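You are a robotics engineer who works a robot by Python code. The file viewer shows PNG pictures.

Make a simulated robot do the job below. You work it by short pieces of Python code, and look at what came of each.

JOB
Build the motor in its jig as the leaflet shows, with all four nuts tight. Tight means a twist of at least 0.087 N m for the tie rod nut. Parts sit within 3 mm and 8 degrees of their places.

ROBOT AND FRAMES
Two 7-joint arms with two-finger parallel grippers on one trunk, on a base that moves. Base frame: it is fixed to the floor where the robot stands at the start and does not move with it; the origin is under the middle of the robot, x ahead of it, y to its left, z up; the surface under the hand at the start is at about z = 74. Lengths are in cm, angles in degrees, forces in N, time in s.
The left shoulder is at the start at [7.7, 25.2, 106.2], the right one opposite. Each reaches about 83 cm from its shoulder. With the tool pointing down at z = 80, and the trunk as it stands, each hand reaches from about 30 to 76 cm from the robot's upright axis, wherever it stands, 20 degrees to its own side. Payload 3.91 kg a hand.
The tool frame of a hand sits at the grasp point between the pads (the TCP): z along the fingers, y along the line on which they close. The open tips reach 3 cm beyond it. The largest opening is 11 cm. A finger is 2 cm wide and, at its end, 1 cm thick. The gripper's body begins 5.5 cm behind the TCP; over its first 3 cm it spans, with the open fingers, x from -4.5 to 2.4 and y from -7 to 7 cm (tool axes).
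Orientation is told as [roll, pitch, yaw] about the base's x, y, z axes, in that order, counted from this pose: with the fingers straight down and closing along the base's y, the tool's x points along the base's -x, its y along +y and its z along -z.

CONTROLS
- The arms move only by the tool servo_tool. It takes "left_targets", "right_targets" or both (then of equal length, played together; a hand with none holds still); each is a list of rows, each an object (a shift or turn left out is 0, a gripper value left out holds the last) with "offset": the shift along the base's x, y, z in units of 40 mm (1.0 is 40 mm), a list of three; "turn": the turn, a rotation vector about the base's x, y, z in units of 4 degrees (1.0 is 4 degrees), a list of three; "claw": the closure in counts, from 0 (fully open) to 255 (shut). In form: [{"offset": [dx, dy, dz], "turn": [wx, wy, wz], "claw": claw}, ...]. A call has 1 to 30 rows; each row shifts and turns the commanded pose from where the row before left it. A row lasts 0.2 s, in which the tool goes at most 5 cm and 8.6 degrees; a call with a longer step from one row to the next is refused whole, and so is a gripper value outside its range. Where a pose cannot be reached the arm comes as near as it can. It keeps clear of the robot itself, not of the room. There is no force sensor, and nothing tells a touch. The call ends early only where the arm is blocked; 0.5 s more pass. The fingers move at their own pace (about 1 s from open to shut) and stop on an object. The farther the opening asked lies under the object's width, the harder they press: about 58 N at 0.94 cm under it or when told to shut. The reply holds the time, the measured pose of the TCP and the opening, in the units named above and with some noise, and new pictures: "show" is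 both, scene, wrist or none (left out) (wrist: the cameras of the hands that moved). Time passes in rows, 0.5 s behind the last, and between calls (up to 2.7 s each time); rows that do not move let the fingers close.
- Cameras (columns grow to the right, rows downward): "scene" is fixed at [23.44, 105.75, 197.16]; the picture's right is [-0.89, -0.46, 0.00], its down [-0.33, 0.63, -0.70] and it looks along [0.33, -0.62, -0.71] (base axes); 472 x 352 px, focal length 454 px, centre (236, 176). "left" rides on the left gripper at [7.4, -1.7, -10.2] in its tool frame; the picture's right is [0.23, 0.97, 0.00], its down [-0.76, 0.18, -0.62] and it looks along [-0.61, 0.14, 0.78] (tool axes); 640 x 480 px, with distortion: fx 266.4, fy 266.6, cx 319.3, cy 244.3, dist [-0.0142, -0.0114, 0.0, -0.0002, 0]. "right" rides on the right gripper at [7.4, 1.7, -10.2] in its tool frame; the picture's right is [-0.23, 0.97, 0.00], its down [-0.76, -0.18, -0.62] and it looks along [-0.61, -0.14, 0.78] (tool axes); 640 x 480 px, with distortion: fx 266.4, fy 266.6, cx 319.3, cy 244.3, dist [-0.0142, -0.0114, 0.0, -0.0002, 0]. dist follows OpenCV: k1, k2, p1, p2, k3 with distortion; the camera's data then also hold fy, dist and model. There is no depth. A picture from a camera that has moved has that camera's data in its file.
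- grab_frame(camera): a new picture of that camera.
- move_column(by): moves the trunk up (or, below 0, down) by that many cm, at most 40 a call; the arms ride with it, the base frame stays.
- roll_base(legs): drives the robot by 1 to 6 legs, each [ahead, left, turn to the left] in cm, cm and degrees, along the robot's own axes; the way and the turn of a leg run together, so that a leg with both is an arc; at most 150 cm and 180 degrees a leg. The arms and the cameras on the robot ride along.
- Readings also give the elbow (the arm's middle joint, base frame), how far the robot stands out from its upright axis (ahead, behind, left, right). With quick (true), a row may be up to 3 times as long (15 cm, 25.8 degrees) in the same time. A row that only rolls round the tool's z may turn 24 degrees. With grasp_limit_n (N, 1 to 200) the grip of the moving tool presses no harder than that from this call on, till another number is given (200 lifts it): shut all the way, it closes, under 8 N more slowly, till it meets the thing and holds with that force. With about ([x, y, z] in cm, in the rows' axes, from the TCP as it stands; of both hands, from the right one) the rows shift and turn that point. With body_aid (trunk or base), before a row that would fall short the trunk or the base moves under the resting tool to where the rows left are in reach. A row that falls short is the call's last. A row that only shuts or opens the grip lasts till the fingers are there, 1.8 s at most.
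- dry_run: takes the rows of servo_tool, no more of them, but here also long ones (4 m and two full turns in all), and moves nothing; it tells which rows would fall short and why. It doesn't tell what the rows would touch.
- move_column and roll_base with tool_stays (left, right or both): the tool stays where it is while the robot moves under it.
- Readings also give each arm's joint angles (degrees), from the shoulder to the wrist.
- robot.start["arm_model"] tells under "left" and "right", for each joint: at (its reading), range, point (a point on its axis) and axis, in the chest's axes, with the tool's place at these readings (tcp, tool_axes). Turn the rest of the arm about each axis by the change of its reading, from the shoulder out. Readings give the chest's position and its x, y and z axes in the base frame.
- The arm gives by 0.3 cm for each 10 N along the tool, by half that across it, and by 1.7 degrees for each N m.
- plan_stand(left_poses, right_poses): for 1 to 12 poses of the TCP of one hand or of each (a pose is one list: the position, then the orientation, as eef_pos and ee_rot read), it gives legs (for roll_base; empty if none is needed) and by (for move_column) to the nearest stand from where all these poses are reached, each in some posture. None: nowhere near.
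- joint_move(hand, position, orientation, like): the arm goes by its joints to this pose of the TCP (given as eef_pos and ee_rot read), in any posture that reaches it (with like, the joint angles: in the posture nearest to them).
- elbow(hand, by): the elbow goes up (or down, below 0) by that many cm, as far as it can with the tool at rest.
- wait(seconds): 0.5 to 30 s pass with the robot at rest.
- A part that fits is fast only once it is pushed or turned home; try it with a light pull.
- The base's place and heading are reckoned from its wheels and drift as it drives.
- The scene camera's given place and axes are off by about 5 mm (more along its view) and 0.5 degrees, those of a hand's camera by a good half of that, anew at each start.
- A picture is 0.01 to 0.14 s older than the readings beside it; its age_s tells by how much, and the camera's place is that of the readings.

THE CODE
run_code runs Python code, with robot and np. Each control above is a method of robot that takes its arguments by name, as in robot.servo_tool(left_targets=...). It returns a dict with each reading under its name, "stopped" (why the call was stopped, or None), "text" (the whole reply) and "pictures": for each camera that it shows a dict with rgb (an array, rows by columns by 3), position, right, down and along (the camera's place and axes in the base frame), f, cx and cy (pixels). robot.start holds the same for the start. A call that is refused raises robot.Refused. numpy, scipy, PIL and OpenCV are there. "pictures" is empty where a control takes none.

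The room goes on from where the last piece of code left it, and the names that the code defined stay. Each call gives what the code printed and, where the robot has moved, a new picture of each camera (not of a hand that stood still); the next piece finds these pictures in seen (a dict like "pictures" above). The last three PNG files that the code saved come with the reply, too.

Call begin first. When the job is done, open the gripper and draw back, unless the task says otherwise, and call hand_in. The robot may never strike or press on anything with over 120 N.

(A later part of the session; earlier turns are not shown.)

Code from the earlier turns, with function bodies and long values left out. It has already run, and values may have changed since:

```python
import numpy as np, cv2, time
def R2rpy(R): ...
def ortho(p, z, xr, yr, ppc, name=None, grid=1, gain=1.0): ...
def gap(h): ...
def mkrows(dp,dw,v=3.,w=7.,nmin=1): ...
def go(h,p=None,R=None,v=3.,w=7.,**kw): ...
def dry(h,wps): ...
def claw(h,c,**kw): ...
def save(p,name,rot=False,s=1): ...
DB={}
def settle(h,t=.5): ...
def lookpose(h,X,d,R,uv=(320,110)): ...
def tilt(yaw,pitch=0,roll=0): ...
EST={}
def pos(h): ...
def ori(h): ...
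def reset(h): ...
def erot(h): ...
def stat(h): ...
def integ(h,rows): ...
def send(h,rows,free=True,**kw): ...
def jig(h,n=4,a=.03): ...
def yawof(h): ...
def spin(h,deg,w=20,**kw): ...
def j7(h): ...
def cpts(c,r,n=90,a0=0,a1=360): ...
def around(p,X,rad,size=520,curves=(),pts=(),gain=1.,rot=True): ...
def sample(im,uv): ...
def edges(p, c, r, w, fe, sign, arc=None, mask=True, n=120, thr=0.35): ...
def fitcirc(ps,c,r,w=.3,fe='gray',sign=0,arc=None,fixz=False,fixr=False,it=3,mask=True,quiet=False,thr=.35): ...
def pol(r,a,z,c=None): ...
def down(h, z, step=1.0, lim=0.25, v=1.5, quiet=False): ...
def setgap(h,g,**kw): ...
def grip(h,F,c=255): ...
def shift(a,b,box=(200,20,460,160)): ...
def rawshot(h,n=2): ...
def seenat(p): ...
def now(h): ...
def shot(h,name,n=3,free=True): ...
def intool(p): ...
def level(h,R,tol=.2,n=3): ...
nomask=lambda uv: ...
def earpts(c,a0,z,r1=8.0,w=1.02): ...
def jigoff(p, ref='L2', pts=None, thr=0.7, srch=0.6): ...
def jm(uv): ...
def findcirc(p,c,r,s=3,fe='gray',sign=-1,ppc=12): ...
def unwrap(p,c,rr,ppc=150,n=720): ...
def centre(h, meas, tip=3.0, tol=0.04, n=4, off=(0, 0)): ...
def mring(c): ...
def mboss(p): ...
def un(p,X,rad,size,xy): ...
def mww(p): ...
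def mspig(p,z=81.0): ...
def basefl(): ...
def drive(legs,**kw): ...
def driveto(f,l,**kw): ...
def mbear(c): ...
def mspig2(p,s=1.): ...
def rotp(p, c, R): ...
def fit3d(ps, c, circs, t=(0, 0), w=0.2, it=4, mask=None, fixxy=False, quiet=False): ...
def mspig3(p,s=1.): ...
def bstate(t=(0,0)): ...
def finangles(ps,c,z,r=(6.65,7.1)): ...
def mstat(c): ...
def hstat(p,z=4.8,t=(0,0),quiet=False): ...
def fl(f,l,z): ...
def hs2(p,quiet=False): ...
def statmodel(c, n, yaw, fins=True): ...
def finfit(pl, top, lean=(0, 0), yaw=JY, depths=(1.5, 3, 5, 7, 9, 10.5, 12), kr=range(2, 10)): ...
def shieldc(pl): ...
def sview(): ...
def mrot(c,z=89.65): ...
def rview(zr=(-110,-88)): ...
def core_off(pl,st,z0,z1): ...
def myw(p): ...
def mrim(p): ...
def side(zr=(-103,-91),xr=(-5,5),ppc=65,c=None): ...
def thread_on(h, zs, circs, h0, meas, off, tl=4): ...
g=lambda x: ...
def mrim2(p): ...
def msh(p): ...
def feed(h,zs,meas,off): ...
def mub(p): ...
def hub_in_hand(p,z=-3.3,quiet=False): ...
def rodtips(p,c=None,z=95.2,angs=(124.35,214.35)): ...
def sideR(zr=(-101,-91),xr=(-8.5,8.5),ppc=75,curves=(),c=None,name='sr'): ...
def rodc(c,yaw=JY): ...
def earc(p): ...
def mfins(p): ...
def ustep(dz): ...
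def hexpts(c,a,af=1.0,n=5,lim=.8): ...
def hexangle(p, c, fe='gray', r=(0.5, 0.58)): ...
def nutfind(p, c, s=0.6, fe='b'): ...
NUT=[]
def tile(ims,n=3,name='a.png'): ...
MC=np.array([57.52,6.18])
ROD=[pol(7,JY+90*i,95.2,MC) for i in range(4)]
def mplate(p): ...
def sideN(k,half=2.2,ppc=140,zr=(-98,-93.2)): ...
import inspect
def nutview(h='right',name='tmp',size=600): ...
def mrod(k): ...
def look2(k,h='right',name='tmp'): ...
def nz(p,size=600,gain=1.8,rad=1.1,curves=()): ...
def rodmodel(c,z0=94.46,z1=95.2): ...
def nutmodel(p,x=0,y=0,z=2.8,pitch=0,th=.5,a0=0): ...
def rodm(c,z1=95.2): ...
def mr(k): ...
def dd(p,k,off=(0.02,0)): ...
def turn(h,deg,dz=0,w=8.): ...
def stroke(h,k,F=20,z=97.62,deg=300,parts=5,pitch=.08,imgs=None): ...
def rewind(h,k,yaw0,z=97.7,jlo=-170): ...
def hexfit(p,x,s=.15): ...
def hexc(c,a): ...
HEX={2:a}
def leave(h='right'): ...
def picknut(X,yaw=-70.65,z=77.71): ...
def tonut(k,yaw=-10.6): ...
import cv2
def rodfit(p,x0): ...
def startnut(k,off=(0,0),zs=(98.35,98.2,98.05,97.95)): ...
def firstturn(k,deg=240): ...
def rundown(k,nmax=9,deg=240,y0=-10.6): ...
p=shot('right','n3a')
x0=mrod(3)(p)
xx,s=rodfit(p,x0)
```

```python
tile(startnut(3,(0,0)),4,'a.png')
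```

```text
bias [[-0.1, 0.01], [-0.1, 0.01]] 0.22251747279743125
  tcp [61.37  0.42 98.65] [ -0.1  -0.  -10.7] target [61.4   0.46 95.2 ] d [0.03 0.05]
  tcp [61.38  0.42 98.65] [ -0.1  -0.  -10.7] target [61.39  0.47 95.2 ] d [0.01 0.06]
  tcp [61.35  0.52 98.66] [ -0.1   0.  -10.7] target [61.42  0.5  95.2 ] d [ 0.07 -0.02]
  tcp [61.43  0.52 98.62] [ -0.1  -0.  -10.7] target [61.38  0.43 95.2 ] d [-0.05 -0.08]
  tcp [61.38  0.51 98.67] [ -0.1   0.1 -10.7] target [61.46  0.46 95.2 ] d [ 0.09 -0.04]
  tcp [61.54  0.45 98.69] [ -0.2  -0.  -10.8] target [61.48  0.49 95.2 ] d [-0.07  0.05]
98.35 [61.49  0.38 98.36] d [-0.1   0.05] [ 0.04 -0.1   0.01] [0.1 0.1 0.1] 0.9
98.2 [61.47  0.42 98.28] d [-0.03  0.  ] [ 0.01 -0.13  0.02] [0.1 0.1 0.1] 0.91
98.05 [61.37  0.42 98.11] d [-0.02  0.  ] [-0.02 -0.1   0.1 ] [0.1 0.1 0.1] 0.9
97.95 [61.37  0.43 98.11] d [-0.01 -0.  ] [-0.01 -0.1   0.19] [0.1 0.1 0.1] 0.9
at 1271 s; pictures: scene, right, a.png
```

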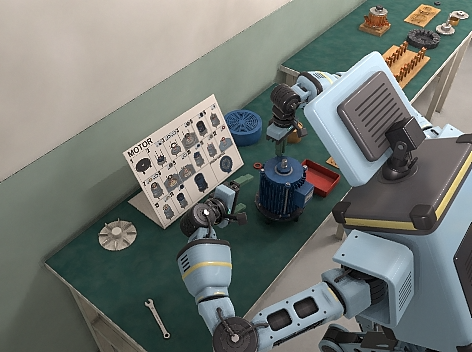

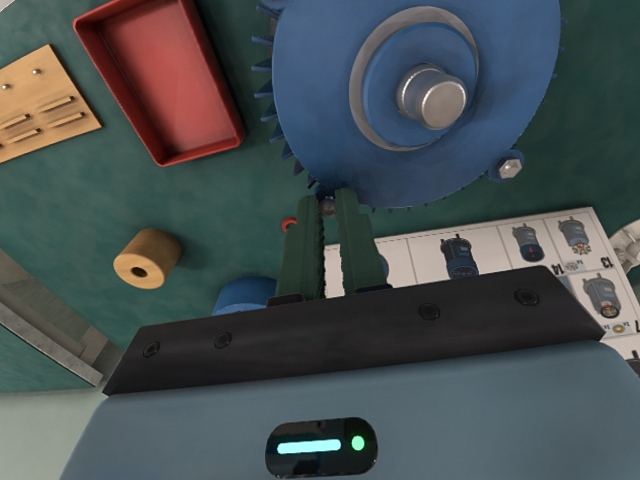

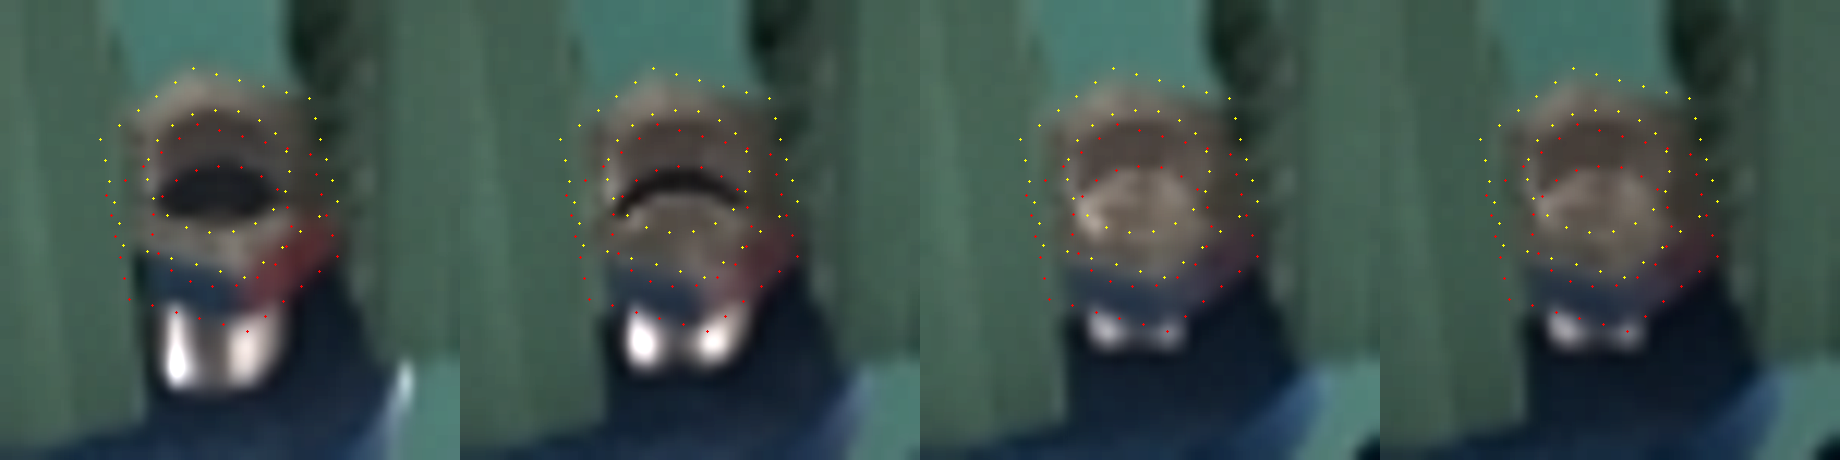

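```python
tile(firstturn(3),3,'a.png')
```

```text
turned -120.0 est [61.36  0.44 97.92] err [-0.01 -0.04  0.25] [-0.1 -0.3 -0. ] gap 0.9 j7 8
[61.4   0.5  98.13]
turned -120.0 est [61.36  0.44 97.9 ] err [ 0.08 -0.01  0.08] [ 0.1 -0.2 -0.2] gap 0.9 j7 125
[61.46  0.47 97.98]
pull: cmd 98.26 z 98.03 from 97.98 0.9
at 1279 s; pictures: scene, right, a.png
```

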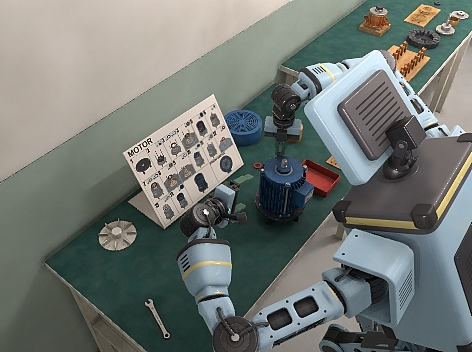

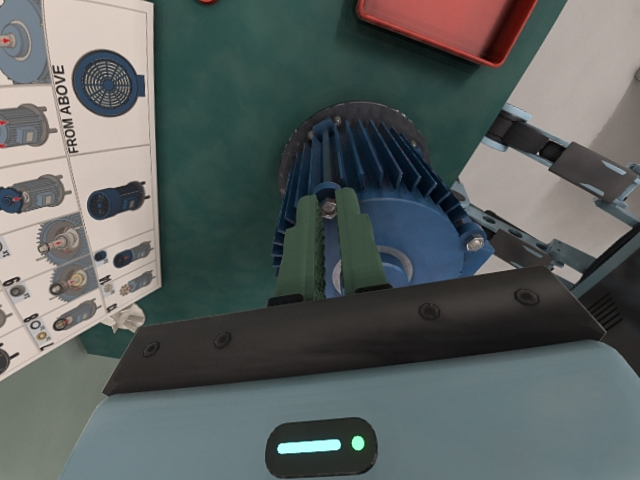

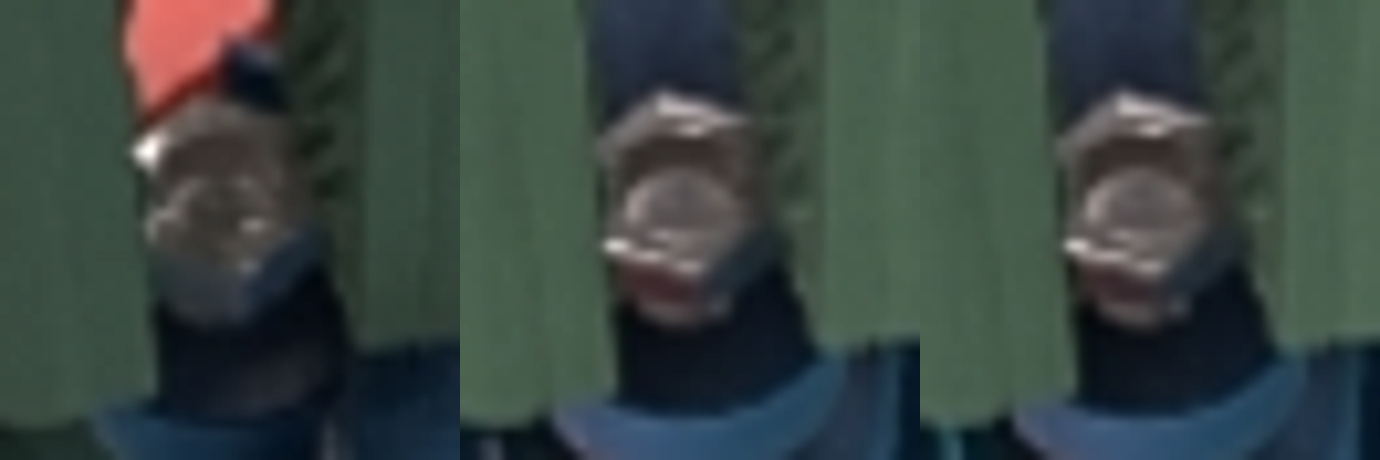

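```python
tile(rundown(3),5,'a.png')
```

```text
stroke d [0.06 0.05] z 97.69 -> 97.52 gap0 0.95 ['0.95/-0.1', '0.95/-0.1'] 
stroke d [-0.03 -0.02] z 97.66 -> 97.59 gap0 0.92 ['0.92/-0.1', '0.92/-0.1'] 
stroke d [0.01 0.06] z 97.63 -> 97.58 gap0 0.94 ['0.94/-0.0', '0.94/-0.1'] 
stroke d [ 0.   -0.03] z 97.66 -> 97.54 gap0 0.89 ['0.89/-0.2', '0.89/-0.1'] 
stroke d [ 0.04 -0.04] z 97.53 -> 97.45 gap0 0.91 ['0.91/-0.1', '0.91/0.0', '0.91/-0.3', '0.91/-0.2', '0.91/-0.3', '0.91/-0.3'] 
stroke d [-0.05 -0.01] z 97.56 -> 97.57 gap0 0.93 ['0.93/-0.3', '0.93/-0.2', '0.93/-0.2', '0.93/-0.2', '0.93/-0.6', '0.93/-0.5'] 
stroke d [0.06 0.01] z 97.63 -> 97.59 gap0 0.95 ['0.95/0.1', '0.95/0.2', '0.95/-0.2', '0.94/0.3', '1.04/0.1'] HIT
strokes 7 yaw 149.25544713605754
hex [-0. -0.  0.] 33.3 0.74
at 1392 s; pictures: scene, right, a.png
```

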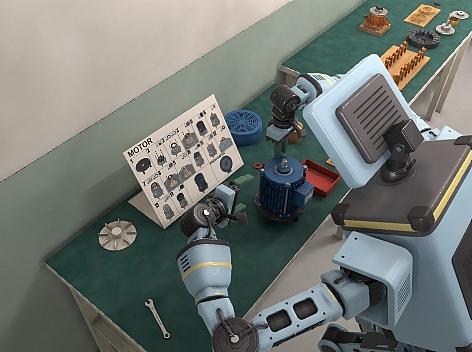

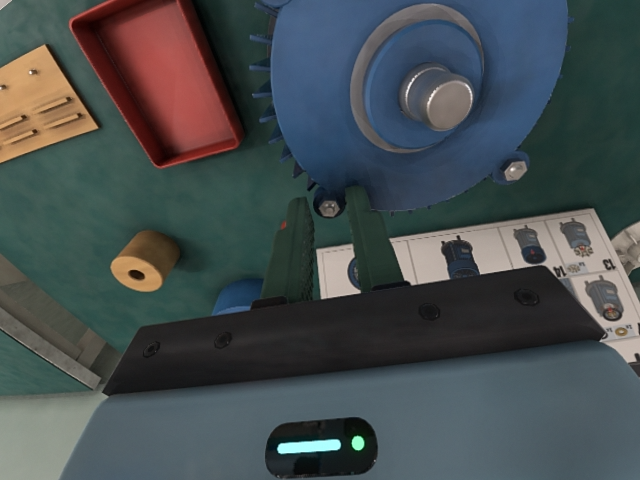

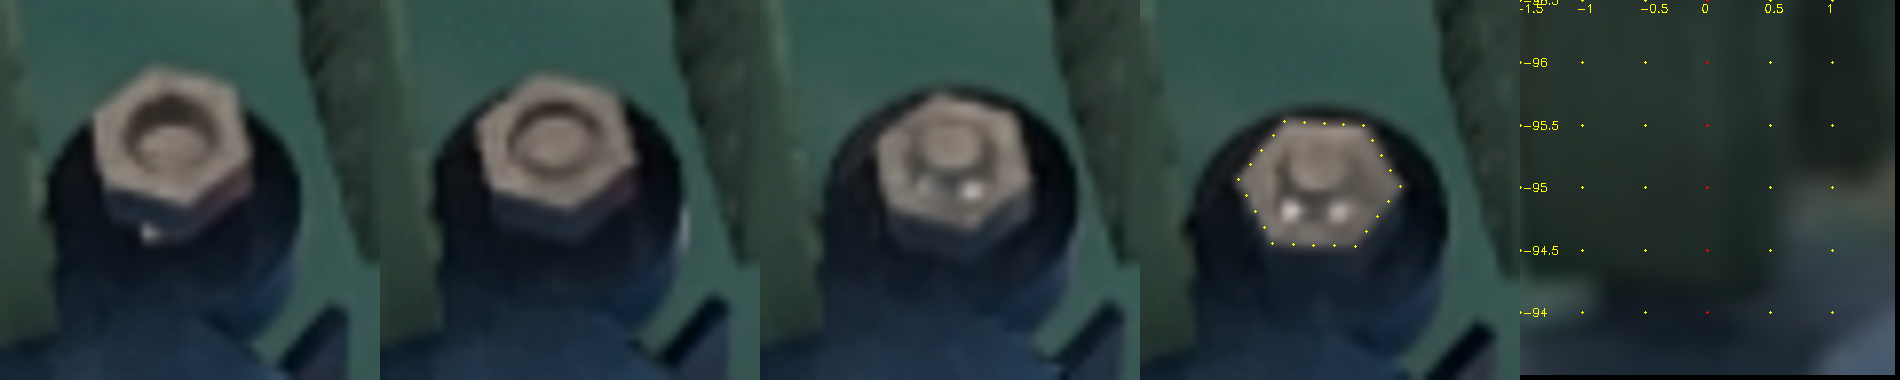

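```python
def meashex(k,h='right',n=2):
    A=[]
    for i in range(n):
        p=shot(h,'t%d'%k); x=mr(k)(p); x[2]=94.98; c,a,s=hexfit(p,x); A.append(a)
    a=np.degrees(np.angle(np.mean(np.exp(1j*np.radians(A)*6))))/6%60
    return p,c,a,s
def tighten(k,F=200,deg=40,step=5,z=97.54):
    h='right'
    p,c,a,s=meashex(k)
    y0=-10.6+((a-90+10.6+30)%60-30)
    spin(h,y0-yawof(h)); level(h,tilt(y0),.3)
    for i in range(5):
        p=shot(h,'tmp'); x=mr(k)(p); x[2]=94.98; c,a1,s=hexfit(p,x); t=(c-(p['tcp']+p['R']@np.array([0,0,2.6])))[:2]; ez=z-p['tcp'][2]
        if i==4 or (np.abs(t).max()<.06 and abs(ez)<.05): break
        assert np.abs(t).max()<.5
        send(h,mkrows((*(t*.8),ez*.8),(0,0,0)),free=False)
    im=[around(p,c,1.2,size=300,gain=1.2,curves=[hexc(c,a1)])]
    claw(h,255,grasp_limit_n=F); settle(h); q=shot(h,'tmp'); EST[h][0]=.5*EST[h][0]+.5*q['tcp']
    print('k',k,'hex',round(a,1),round(a1,1),'ydir',round((yawof(h)+90)%60,1),'t',t.round(2),'z',q['tcp'][2].round(2),'gap',round(gap(h),2),'erot',erot(h)[2].round(2))
    log=[]
    for i in range(int(deg/step)):
        send(h,mkrows((0,0,-.004),(0,0,-step),w=3),free=False)
        q=shot(h,'tmp',free=False); e=(R2rpy(q['R'])[2]-R2rpy(ori(h))[2]+180)%360-180
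        log.append('%d:%.2f/%.1f/%.2f'%((i+1)*step,gap(h),e,q['tcp'][2]))
        if i%2==1: im.append(nz(q,size=300,gain=1.3,rad=1.2))
    print(log)
    rewind(h,k,-10.6,z=97.7)
    p,c,a2,s=meashex(k); adv=(a-a2+10)%60-10; print('hex after',round(a2,1),'advance',round(adv,1),'score',round(s,2)); HEX[k]=a2
    im.append(around(p,c,1.2,size=300,gain=1.2,curves=[hexc(c,a2)]))
    return im
tile(tighten(3),6,'a.png')
```

```text
k 3 hex 33.3 31.8 ydir 33.3 t [-0.06  0.01] z 97.54 gap 0.87 erot -0.31
['5:0.87/0.2/97.49', '10:0.87/0.4/97.52', '15:0.88/0.2/97.53', '20:0.88/0.1/97.52', '25:0.88/0.2/97.52', '30:0.88/0.2/97.55', '35:0.88/0.3/97.48', '40:0.92/0.5/97.50']
hex after 58.4 advance 34.9 score 0.73
at 1403 s; pictures: scene, a.png
```

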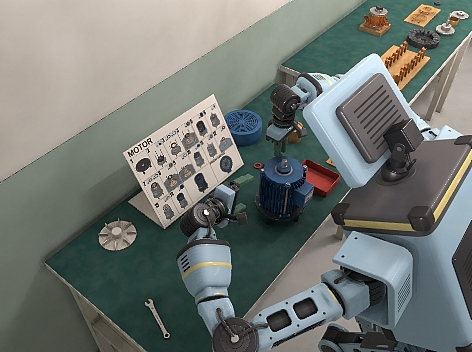

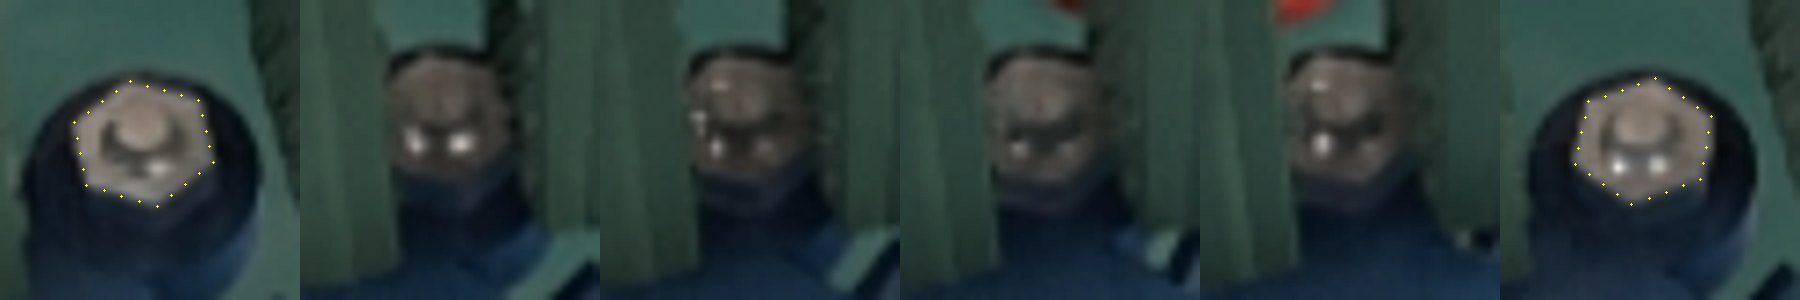

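```python
def tighten(k,F=200,deg=60,step=4,z=97.54):
    h='right'
    p,c,a,s=meashex(k)
    y0=-10.6+((a-90+10.6+30)%60-30)
    spin(h,y0-yawof(h)); level(h,tilt(y0),.3)
    for i in range(5):
        p=shot(h,'tmp'); x=mr(k)(p); x[2]=94.98; c,a1,s=hexfit(p,x); t=(c-(p['tcp']+p['R']@np.array([0,0,2.6])))[:2]; ez=z-p['tcp'][2]
        if i==4 or (np.abs(t).max()<.06 and abs(ez)<.05): break
        assert np.abs(t).max()<.5
        send(h,mkrows((*(t*.8),ez*.8),(0,0,0)),free=False)
    im=[around(p,c,1.2,size=300,gain=1.2,curves=[hexc(c,a1)])]
    claw(h,255,grasp_limit_n=F); settle(h); q=shot(h,'tmp'); EST[h][0]=.5*EST[h][0]+.5*q['tcp']; g0=gap(h)
    print('k',k,'hex',round(a,1),round(a1,1),'ydir',round((yawof(h)+90)%60,1),'t',t.round(2),'z',q['tcp'][2].round(2),'gap',round(gap(h),2),'erot',erot(h)[2].round(2))
    log=[]
    for i in range(int(deg/step)):
        send(h,mkrows((0,0,-.003),(0,0,-step),w=3),free=False)
        q=shot(h,'tmp',free=False); e=(R2rpy(q['R'])[2]-R2rpy(ori(h))[2]+180)%360-180
        log.append('%d:%.2f/%.1f'%((i+1)*step,gap(h),e))
        g0=min(g0,gap(h))
        if gap(h)-g0>.035: break
    print(log); im.append(nz(q,size=300,gain=1.3,rad=1.2))
    rewind(h,k,-10.6,z=97.7)
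    p,c,a2,s=meashex(k); adv=(a-a2+10)%60-10; print('hex after',round(a2,1),'advance',round(adv,1),'score',round(s,2)); HEX[k]=a2
    im.append(around(p,c,1.2,size=300,gain=1.2,curves=[hexc(c,a2)]))
    return im
def hop(k):
    h='right'; reset(h); send(h,mkrows((0,0,103-pos(h)[2]),(0,0,0),v=1.5))
    go(h,(*ROD[k][:2],103),tilt(-10.6)); go(h,(*ROD[k][:2],99.0),v=2); settle(h); level(h,tilt(-10.6),.25)
    centre(h,mr(k),tip=3.,tol=.08,n=3); send(h,mkrows((0,0,97.85-pos(h)[2]),(0,0,0),v=.6),free=False)
hop(1); ims=tighten(1); tile(ims,6,'a.png')
```

```text
tcp [53.64 12.01 99.03] [  0.    0.1 -10.7] target [53.54 11.96 95.2 ] d [-0.1  -0.05]
  tcp [53.56 11.97 99.08] [  0.    0.1 -10.7] target [53.56 11.95 95.2 ] d [ 0.01 -0.02]
k 1 hex 53.5 53.4 ydir 53.5 t [-0.03  0.06] z 97.55 gap 0.86 erot 0.1
['4:0.86/0.4', '8:0.86/0.8', '12:0.86/0.7', '16:0.86/0.4', '20:0.86/0.7', '24:0.87/0.7', '28:0.87/0.9', '32:0.87/0.8', '36:0.87/0.6', '40:0.87/0.7', '44:0.87/0.6', '48:0.89/0.7', '52:0.89/0.8', '56:0.89/0.7', '60:0.89/1.0']
hex after 57.2 advance -3.7 score 0.7
at 1425 s; pictures: scene, right, a.png
```

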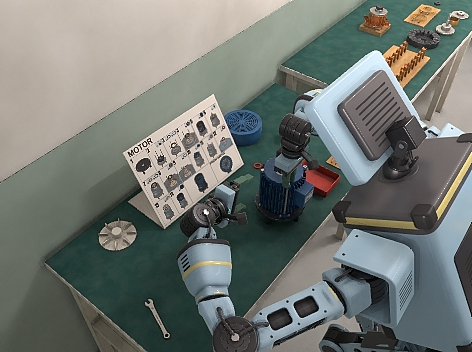

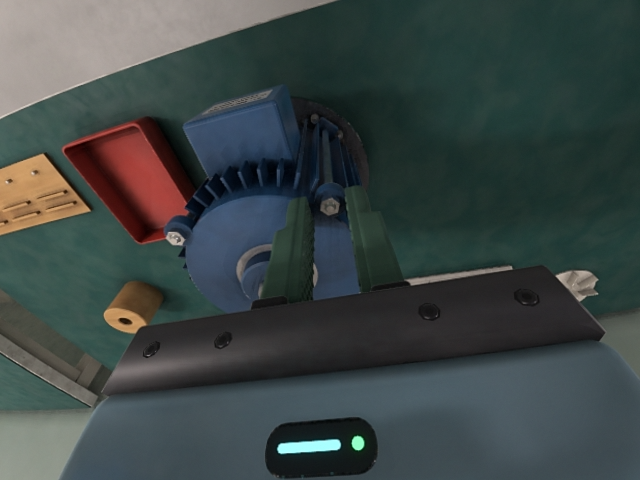

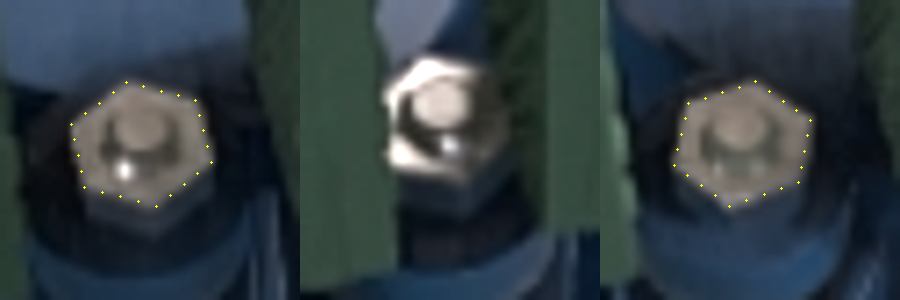

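```python
h='right'
spin(h,-26); level(h,tilt(-36.5),.3); settle(h)
L=[]
for i in range(15):
    send(h,mkrows((0,0,-.003),(0,0,-4),w=3),free=False)
    q=shot(h,'tmp',free=False); e=(R2rpy(q['R'])[2]-R2rpy(ori(h))[2]+180)%360-180; L.append(round(e,1))
print(L,np.mean(L))
spin(h,-10.6-yawof(h)); stat(h)
```

```text
[np.float64(0.2), np.float64(0.2), np.float64(0.2), np.float64(0.3), np.float64(0.0), np.float64(0.0), np.float64(0.1), np.float64(0.1), np.float64(0.1), np.float64(0.1), np.float64(0.2), np.float64(0.1), np.float64(0.1), np.float64(-0.0), np.float64(0.1)] 0.12000000000000004
right est [53.56 11.83 97.9 ] [ -0.   -0.2 -10.6] err [0.03 0.07 0.07] [-0. -0.  0.] gap 2.01 j [135.  12. -85. 101. -76.  95. -89.] t 1439.3
at 1439 s; pictures: scene
```

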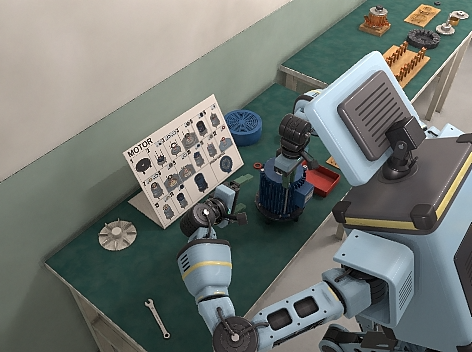

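```python
hop(0); ims=tighten(0,deg=28)
hop(2); ims+=tighten(2,deg=28); tile(ims,6,'a.png')
```

```text
tcp [63.36  9.95 98.97] [ -0.    0.2 -10.5] target [63.17 10.15 95.2 ] d [-0.18  0.2 ]
  tcp [63.31 10.14 98.97] [ -0.1   0.2 -10.5] target [63.21 10.13 95.2 ] d [-0.09 -0.  ]
  tcp [63.18 10.21 98.99] [ -0.1   0.2 -10.5] target [63.23 10.14 95.2 ] d [ 0.06 -0.07]
k 0 hex 42.8 45.9 ydir 42.9 t [0.05 0.06] z 97.61 gap 0.89 erot 0.0
['4:0.89/0.4', '8:0.89/0.1', '12:0.89/0.4', '16:0.90/0.3', '20:0.90/0.5', '24:0.90/0.3', '28:0.90/0.4']
hex after 19.3 advance 23.4 score 0.77
  tcp [51.8   2.27 98.9 ] [  0.    0.2 -10.7] target [51.86  2.13 95.2 ] d [ 0.07 -0.14]
  tcp [51.82  2.26 98.86] [  0.1   0.1 -10.6] target [51.81  2.19 95.2 ] d [-0.01 -0.08]
  tcp [51.82  2.24 98.86] [  0.1   0.2 -10.7] target [51.81  2.18 95.2 ] d [-0.01 -0.07]
k 2 hex 31.2 32.4 ydir 31.2 t [-0.03 -0.01] z 97.55 gap 0.88 erot -0.04
['4:0.88/0.5', '8:0.88/0.7', '12:0.89/0.3', '16:0.89/0.5', '20:0.89/0.5', '24:0.89/0.5', '28:0.89/0.9']
hex after 9.5 advance 21.7 score 0.77
at 1473 s; pictures: scene, right, a.png
```

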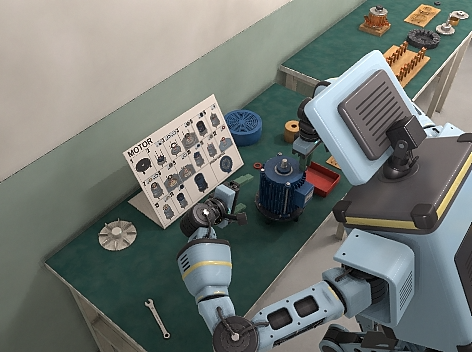

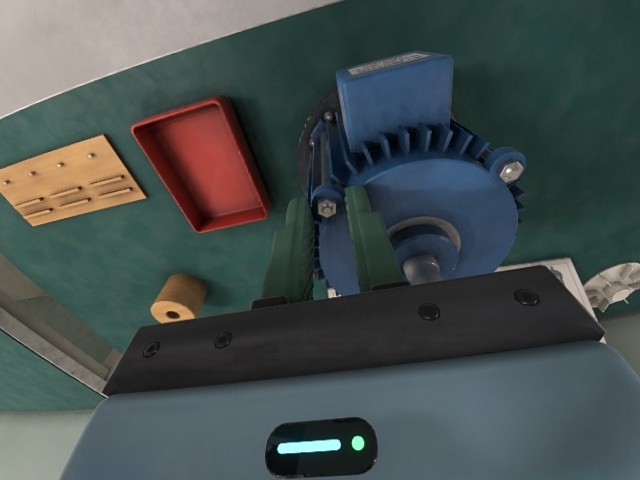

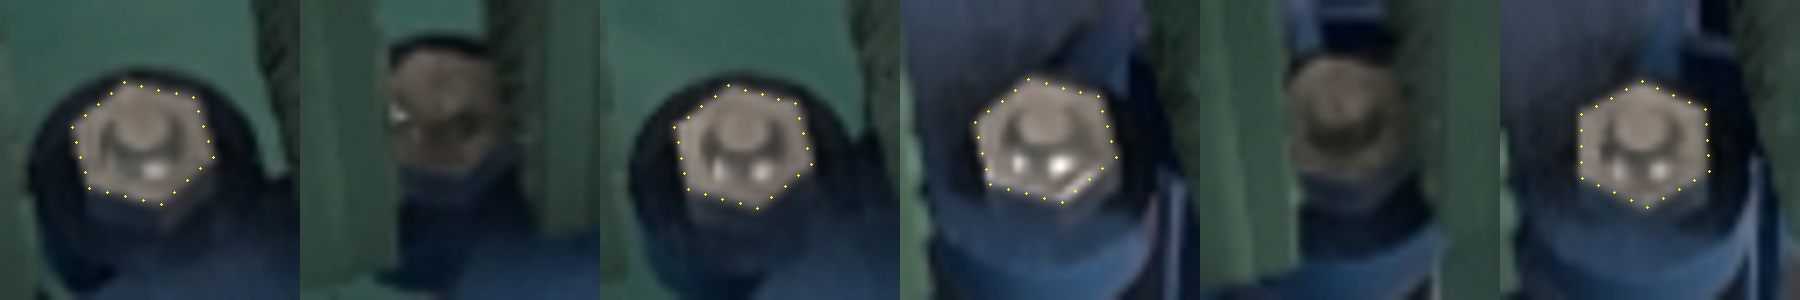

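```python
hop(0); ims=tighten(0,deg=28); tile(ims,6,'a.png')
```

```text
tcp [63.26 10.15 98.88] [  0.1   0.2 -10.5] target [63.19 10.14 95.2 ] d [-0.06 -0.01]
k 0 hex 20.3 19.8 ydir 20.2 t [-0.    0.02] z 97.53 gap 0.89 erot -0.21
['4:0.89/0.3', '8:0.89/0.3', '12:0.90/0.8', '16:0.90/0.3', '20:0.90/0.6', '24:0.90/0.7', '28:0.92/0.9']
hex after 56.7 advance 23.7 score 0.72
at 1489 s; pictures: scene, right, a.png
```

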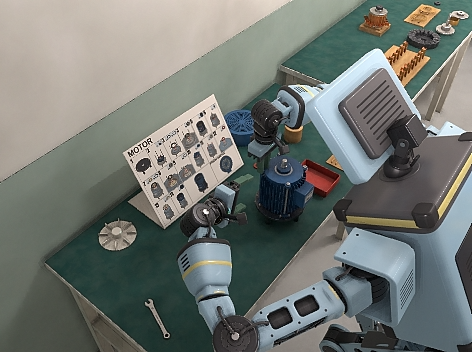

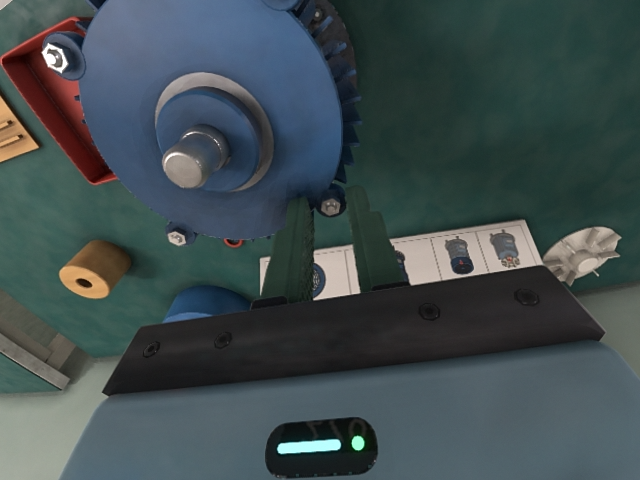

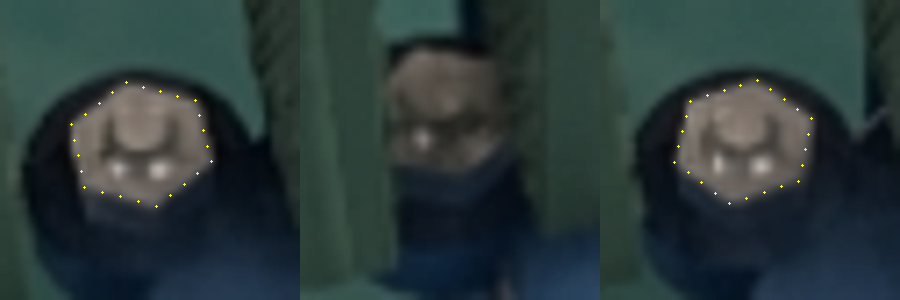

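```python
h='right'
reset(h); send(h,mkrows((0,0,104-pos(h)[2]),(0,0,0),v=1.5)); setgap(h,5.0,grasp_limit_n=200)
pa=shot(h,'ra')
go(h,(64,-12,104),tilt(-10.6)); pb=shot(h,'rb')
go(h,(71,-13,90),tilt(-10.6)); settle(h); pc=shot(h,'rc'); stat(h)
tile([ortho(pb,74.4,(66,86),(-22,-2),30),ortho(pc,74.4,(66,86),(-22,-2),30)],2,'a.png')
```

```text
right est [ 70.94 -12.87  89.95] [ -0.    0.1 -10.6] err [-0.07  0.08  0.01] [-0.  -0.  -0.1] gap 5.0 j [ 126.   27.  -92.   66.  -87.   91. -139.] t 1495.9
at 1496 s; pictures: scene, right, a.png
```

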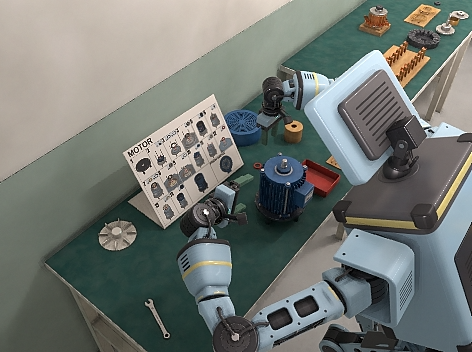

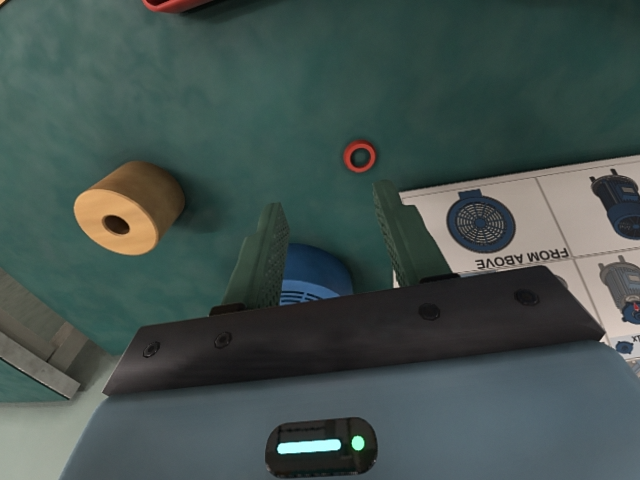

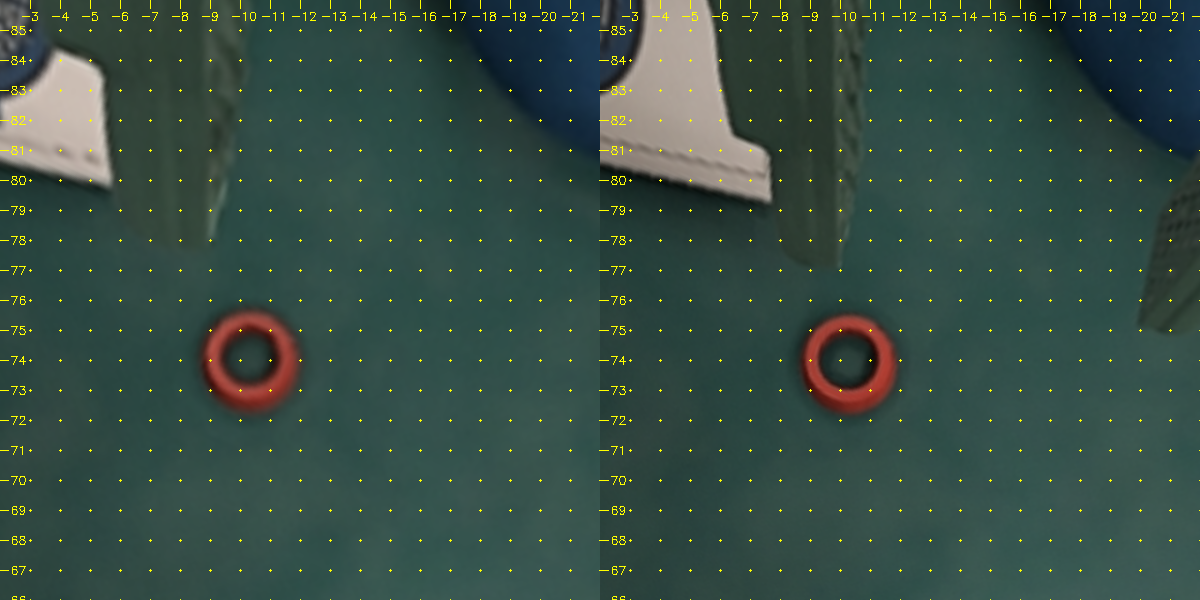

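```python
RG=np.array([73.9,-10.3,74.3])
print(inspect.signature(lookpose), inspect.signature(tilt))
go(h,(69.5,-10.5,82),tilt(-10.6)); settle(h); pd=shot(h,'rd')
print([k for k in DB.keys()][-60:])
tile([around(pd,RG,2.6,size=700),around(pc,RG,2.6,size=700)],2,'a.png')
```

```text
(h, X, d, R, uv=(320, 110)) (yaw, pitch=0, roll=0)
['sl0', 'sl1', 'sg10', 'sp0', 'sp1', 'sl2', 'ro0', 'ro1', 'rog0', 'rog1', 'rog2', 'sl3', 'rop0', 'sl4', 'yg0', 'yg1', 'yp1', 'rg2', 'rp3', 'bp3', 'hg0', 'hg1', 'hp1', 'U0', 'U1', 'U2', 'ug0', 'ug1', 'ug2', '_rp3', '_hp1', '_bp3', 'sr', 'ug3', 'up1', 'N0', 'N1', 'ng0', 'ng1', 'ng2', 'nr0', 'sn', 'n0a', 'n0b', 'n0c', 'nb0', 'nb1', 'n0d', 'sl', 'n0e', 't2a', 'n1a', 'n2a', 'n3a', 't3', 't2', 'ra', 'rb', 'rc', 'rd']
at 1497 s; pictures: scene, right, a.png
```

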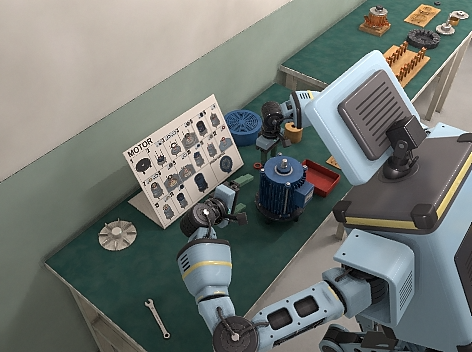

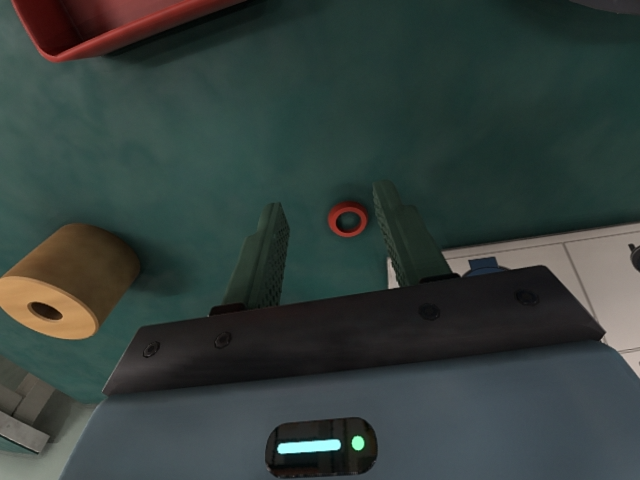

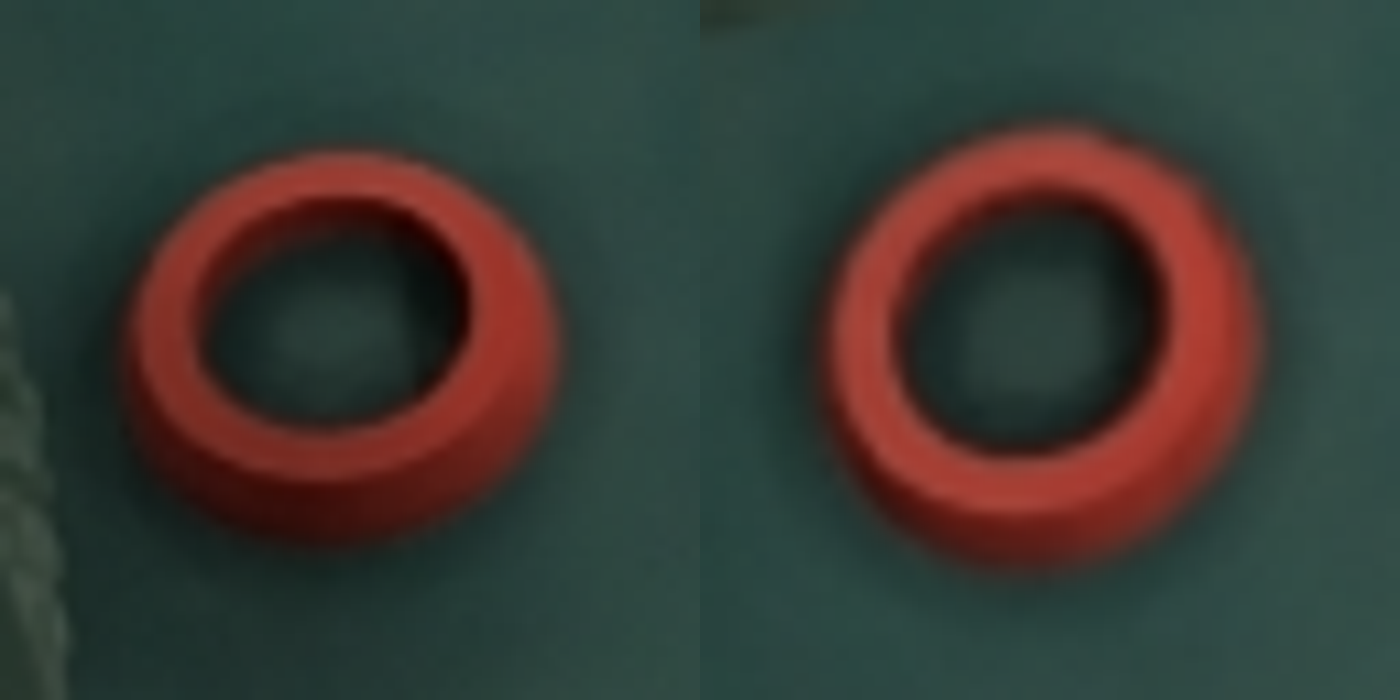

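```python
print(list(DB.keys()))
ps=[pc,pd,pb]
c=fitcirc(ps,(73.9,-10.3,74.6),1.4,.25,'red',-1,mask=nomask,quiet=True); print('top outer',c)
c=fitcirc(ps,(73.9,-10.3,74.6),1.0,.2,'red',1,mask=nomask,quiet=True); print('hole',c)
```

```text
['L1', 'L2', 'CL0', 'CL1', 'CL2', 'CL3', 'CL4', 'CL5', 'CL6', 'CL7', 'CL8', 'CL9', 'CL10', 'CL11', 'L3', 'R1', 'L4', 'R2', 'R3', 'CR0', 'CR1', 'CR2', 'CR3', 'CR4', 'CR5', 'CR6', 'CR7', 'tmp', 'G0', 'G1', 'G2', 'G3', 'SA0', 'SA1', 'SA2', 'R4', 'gA0', 'gA1', 'pA0', 'pA1', 'pA2', 't0', 't1', 'A3', 'A4', 'L5', 'R5', 'r20', 'r21', 'r22', 'r23', 'r24', 'r25', 'rg0', 'rg1', 'rp1', 'rp2', 'w0', 'w1', 'wg0', 'wg1', 'wp1', 'body0', 'b10', 'bg0', 'bg1', 'bp0', 'bq0', 'bp1', 'bp2', 'S0', 'L6', 'S1', 'S2', 'S3', 'sg0', 'sg1', 'sg2', 'sg3', 'sg4', 'sg5', 'sg6', 'sg7', 'sg8', 'sg9', 'sl0', 'sl1', 'sg10', 'sp0', 'sp1', 'sl2', 'ro0', 'ro1', 'rog0', 'rog1', 'rog2', 'sl3', 'rop0', 'sl4', 'yg0', 'yg1', 'yp1', 'rg2', 'rp3', 'bp3', 'hg0', 'hg1', 'hp1', 'U0', 'U1', 'U2', 'ug0', 'ug1', 'ug2', '_rp3', '_hp1', '_bp3', 'sr', 'ug3', 'up1', 'N0', 'N1', 'ng0', 'ng1', 'ng2', 'nr0', 'sn', 'n0a', 'n0b', 'n0c', 'nb0', 'nb1', 'n0d', 'sl', 'n0e', 't2a', 'n1a', 'n2a', 'n3a', 't3', 't2', 'ra', 'rb', 'rc', 'rd']
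top outer [ 73.98 -10.31  74.15   1.61]
hole [ 73.89 -10.3   74.66   0.95]
at 1497 s; pictures: none, as the robot has not moved
```

```python
names=['L1','L2','L3','L4','L5','L6','R1','R2','R3','R4','R5','S0']
tile([cv2.resize(np.ascontiguousarray(DB[n]['rgb'][::-1,::-1]).astype(np.uint8),(460,345),interpolation=cv2.INTER_AREA) for n in names],4,'a.png')
```

```text
at 1497 s; pictures: a.png
```

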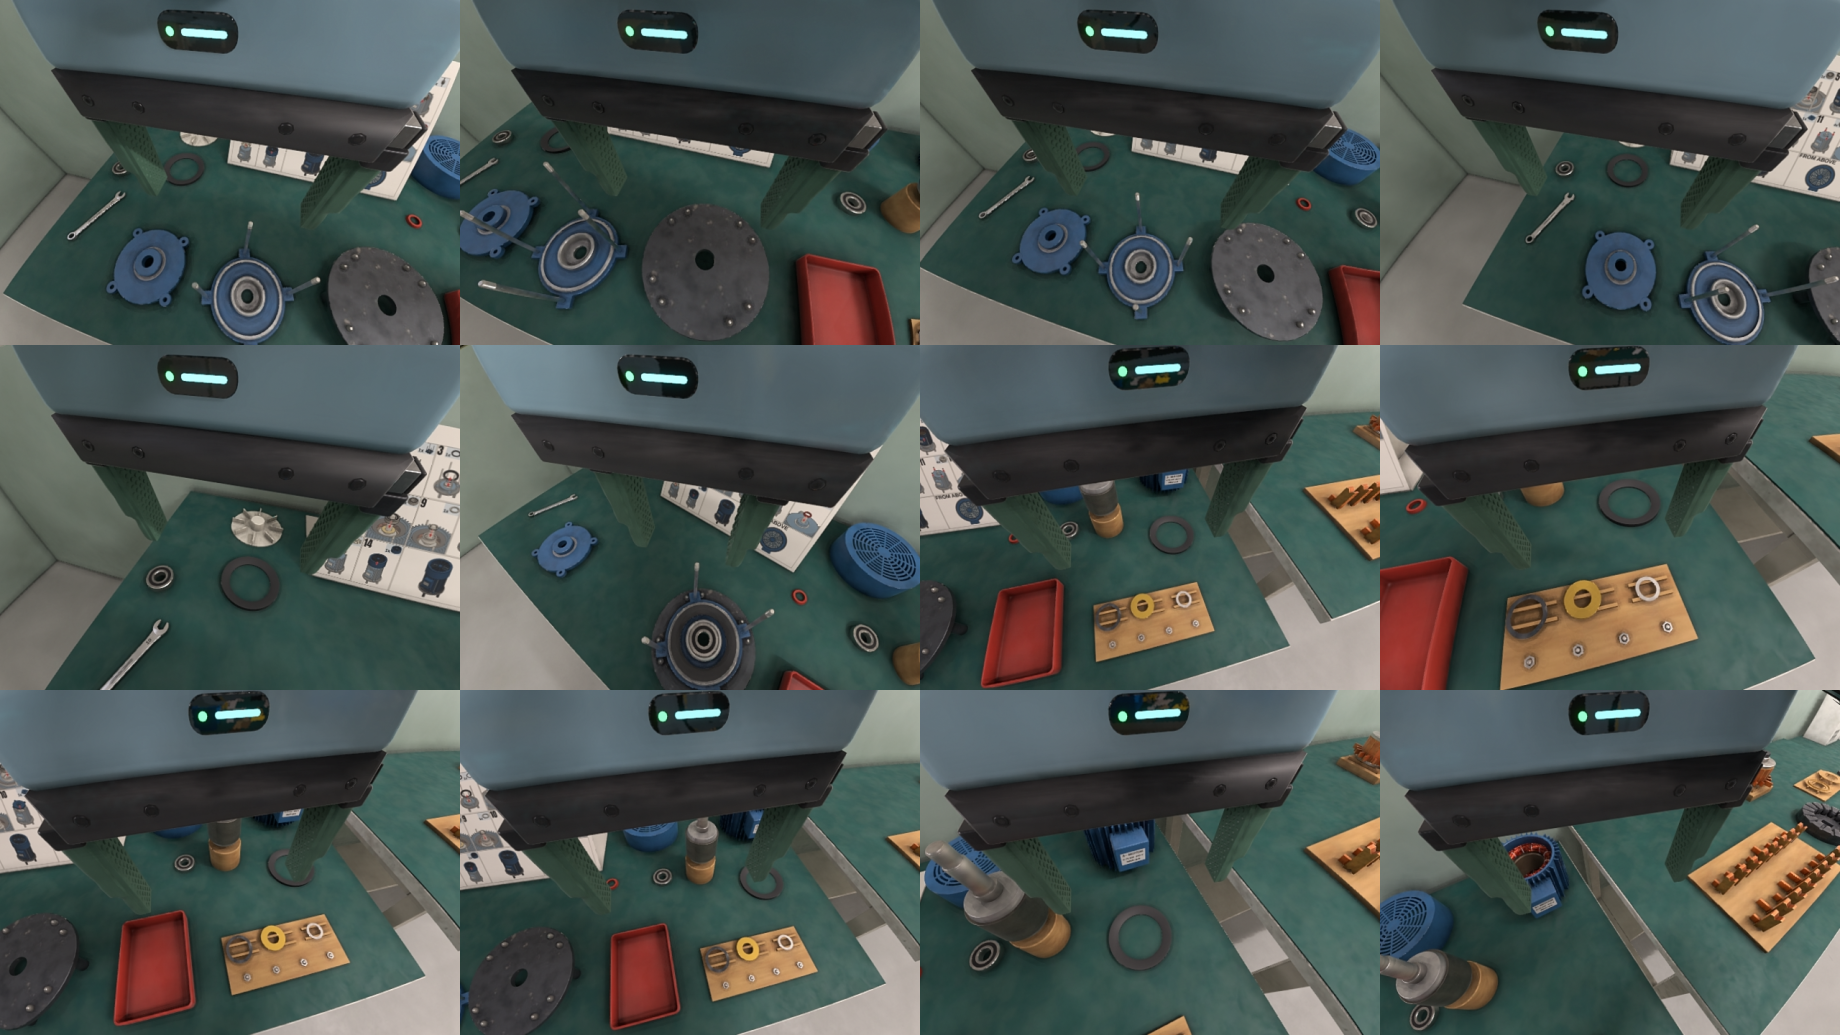

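```python
Rv=tilt(-10.6,-42); print(Rv[:,2])
print(dry(h,[((70,-11,96),tilt(-10.6)),((77,-6,98),Rv)]))
```

```text
[ 0.66 -0.12 -0.74]
every row is in reach
{'stopped': None, 'text': 'every row is in reach', 'every row is in reach': '', 'pictures': {}}
at 1497 s; pictures: scene
```

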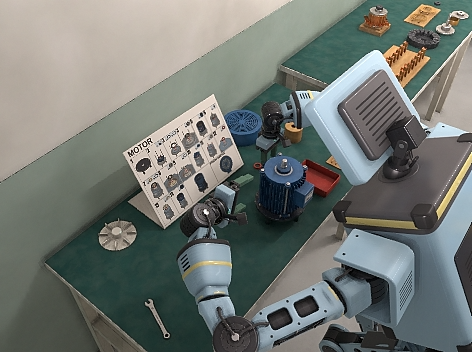

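```python
go(h,(70,-11,97),tilt(-10.6)); setgap(h,10.5); go(h,(77,-7,99),Rv); settle(h); pe=shot(h,'lf12')
save(pe,'a.png',rot=True,s=2)
```

```text
at 1502 s; pictures: scene, right, a.png
```

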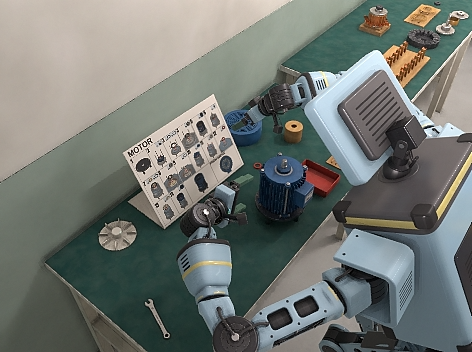

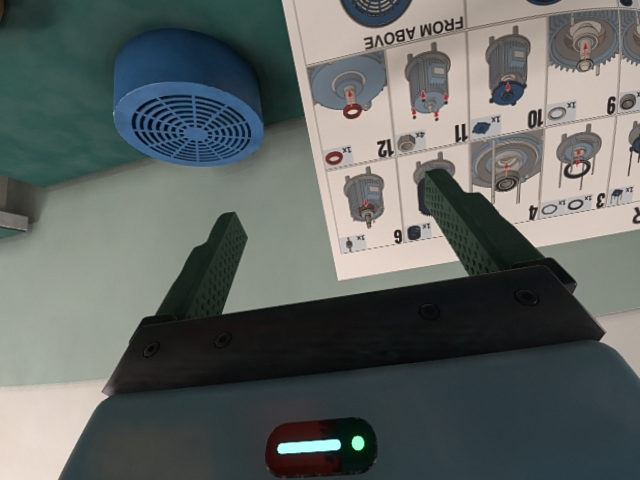

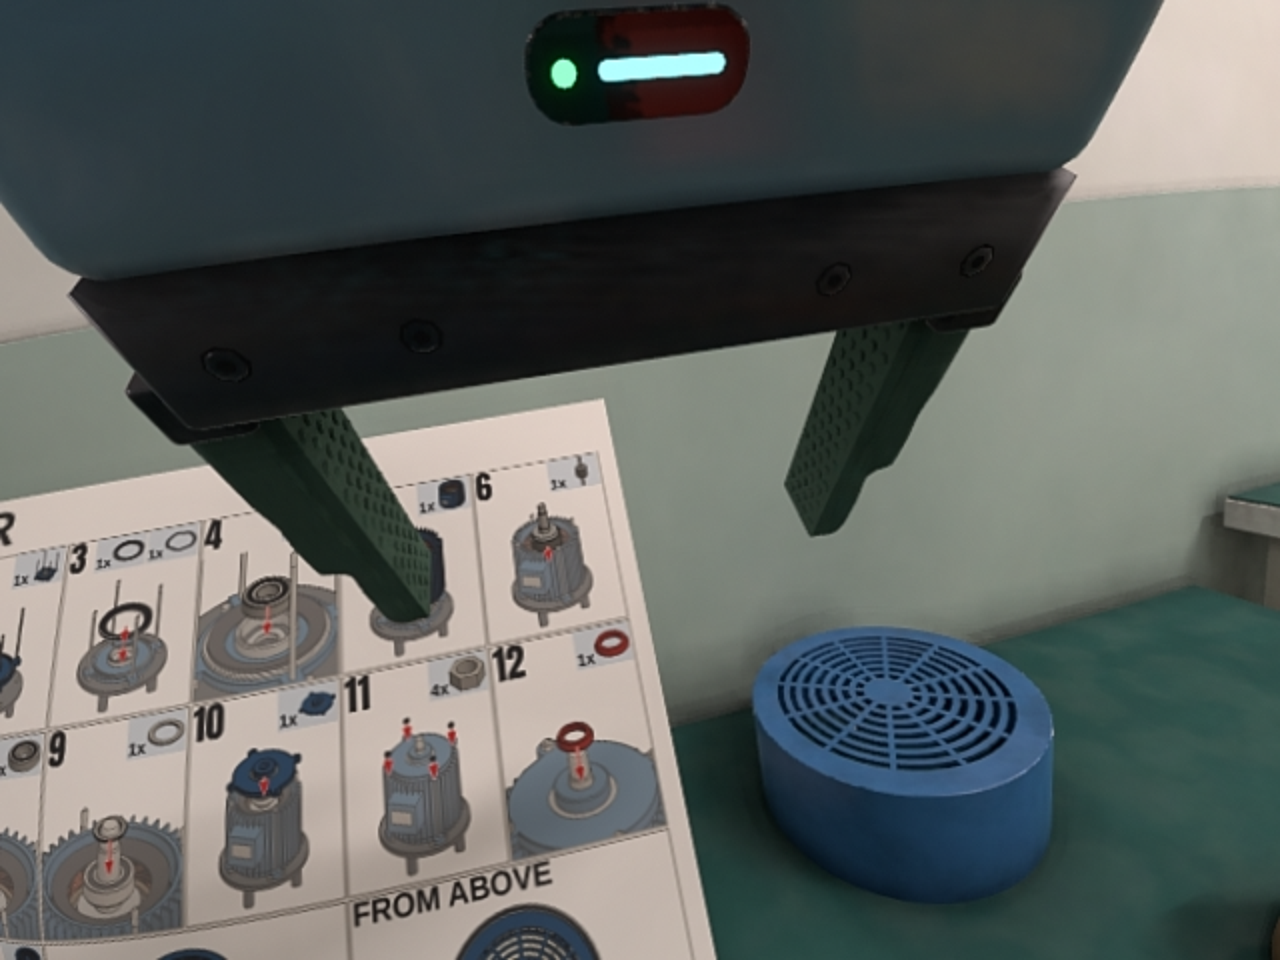

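```python
im=np.ascontiguousarray(pe['rgb'][::-1,::-1]).astype(np.uint8)
a=cv2.resize(im[305:435,240:345],None,fx=7,fy=7,interpolation=cv2.INTER_CUBIC)
b=cv2.resize(im[305:460,368:535],None,fx=6,fy=6,interpolation=cv2.INTER_CUBIC)
tile([a,b],2,'a.png')
```

```text
at 1502 s; pictures: a.png
```

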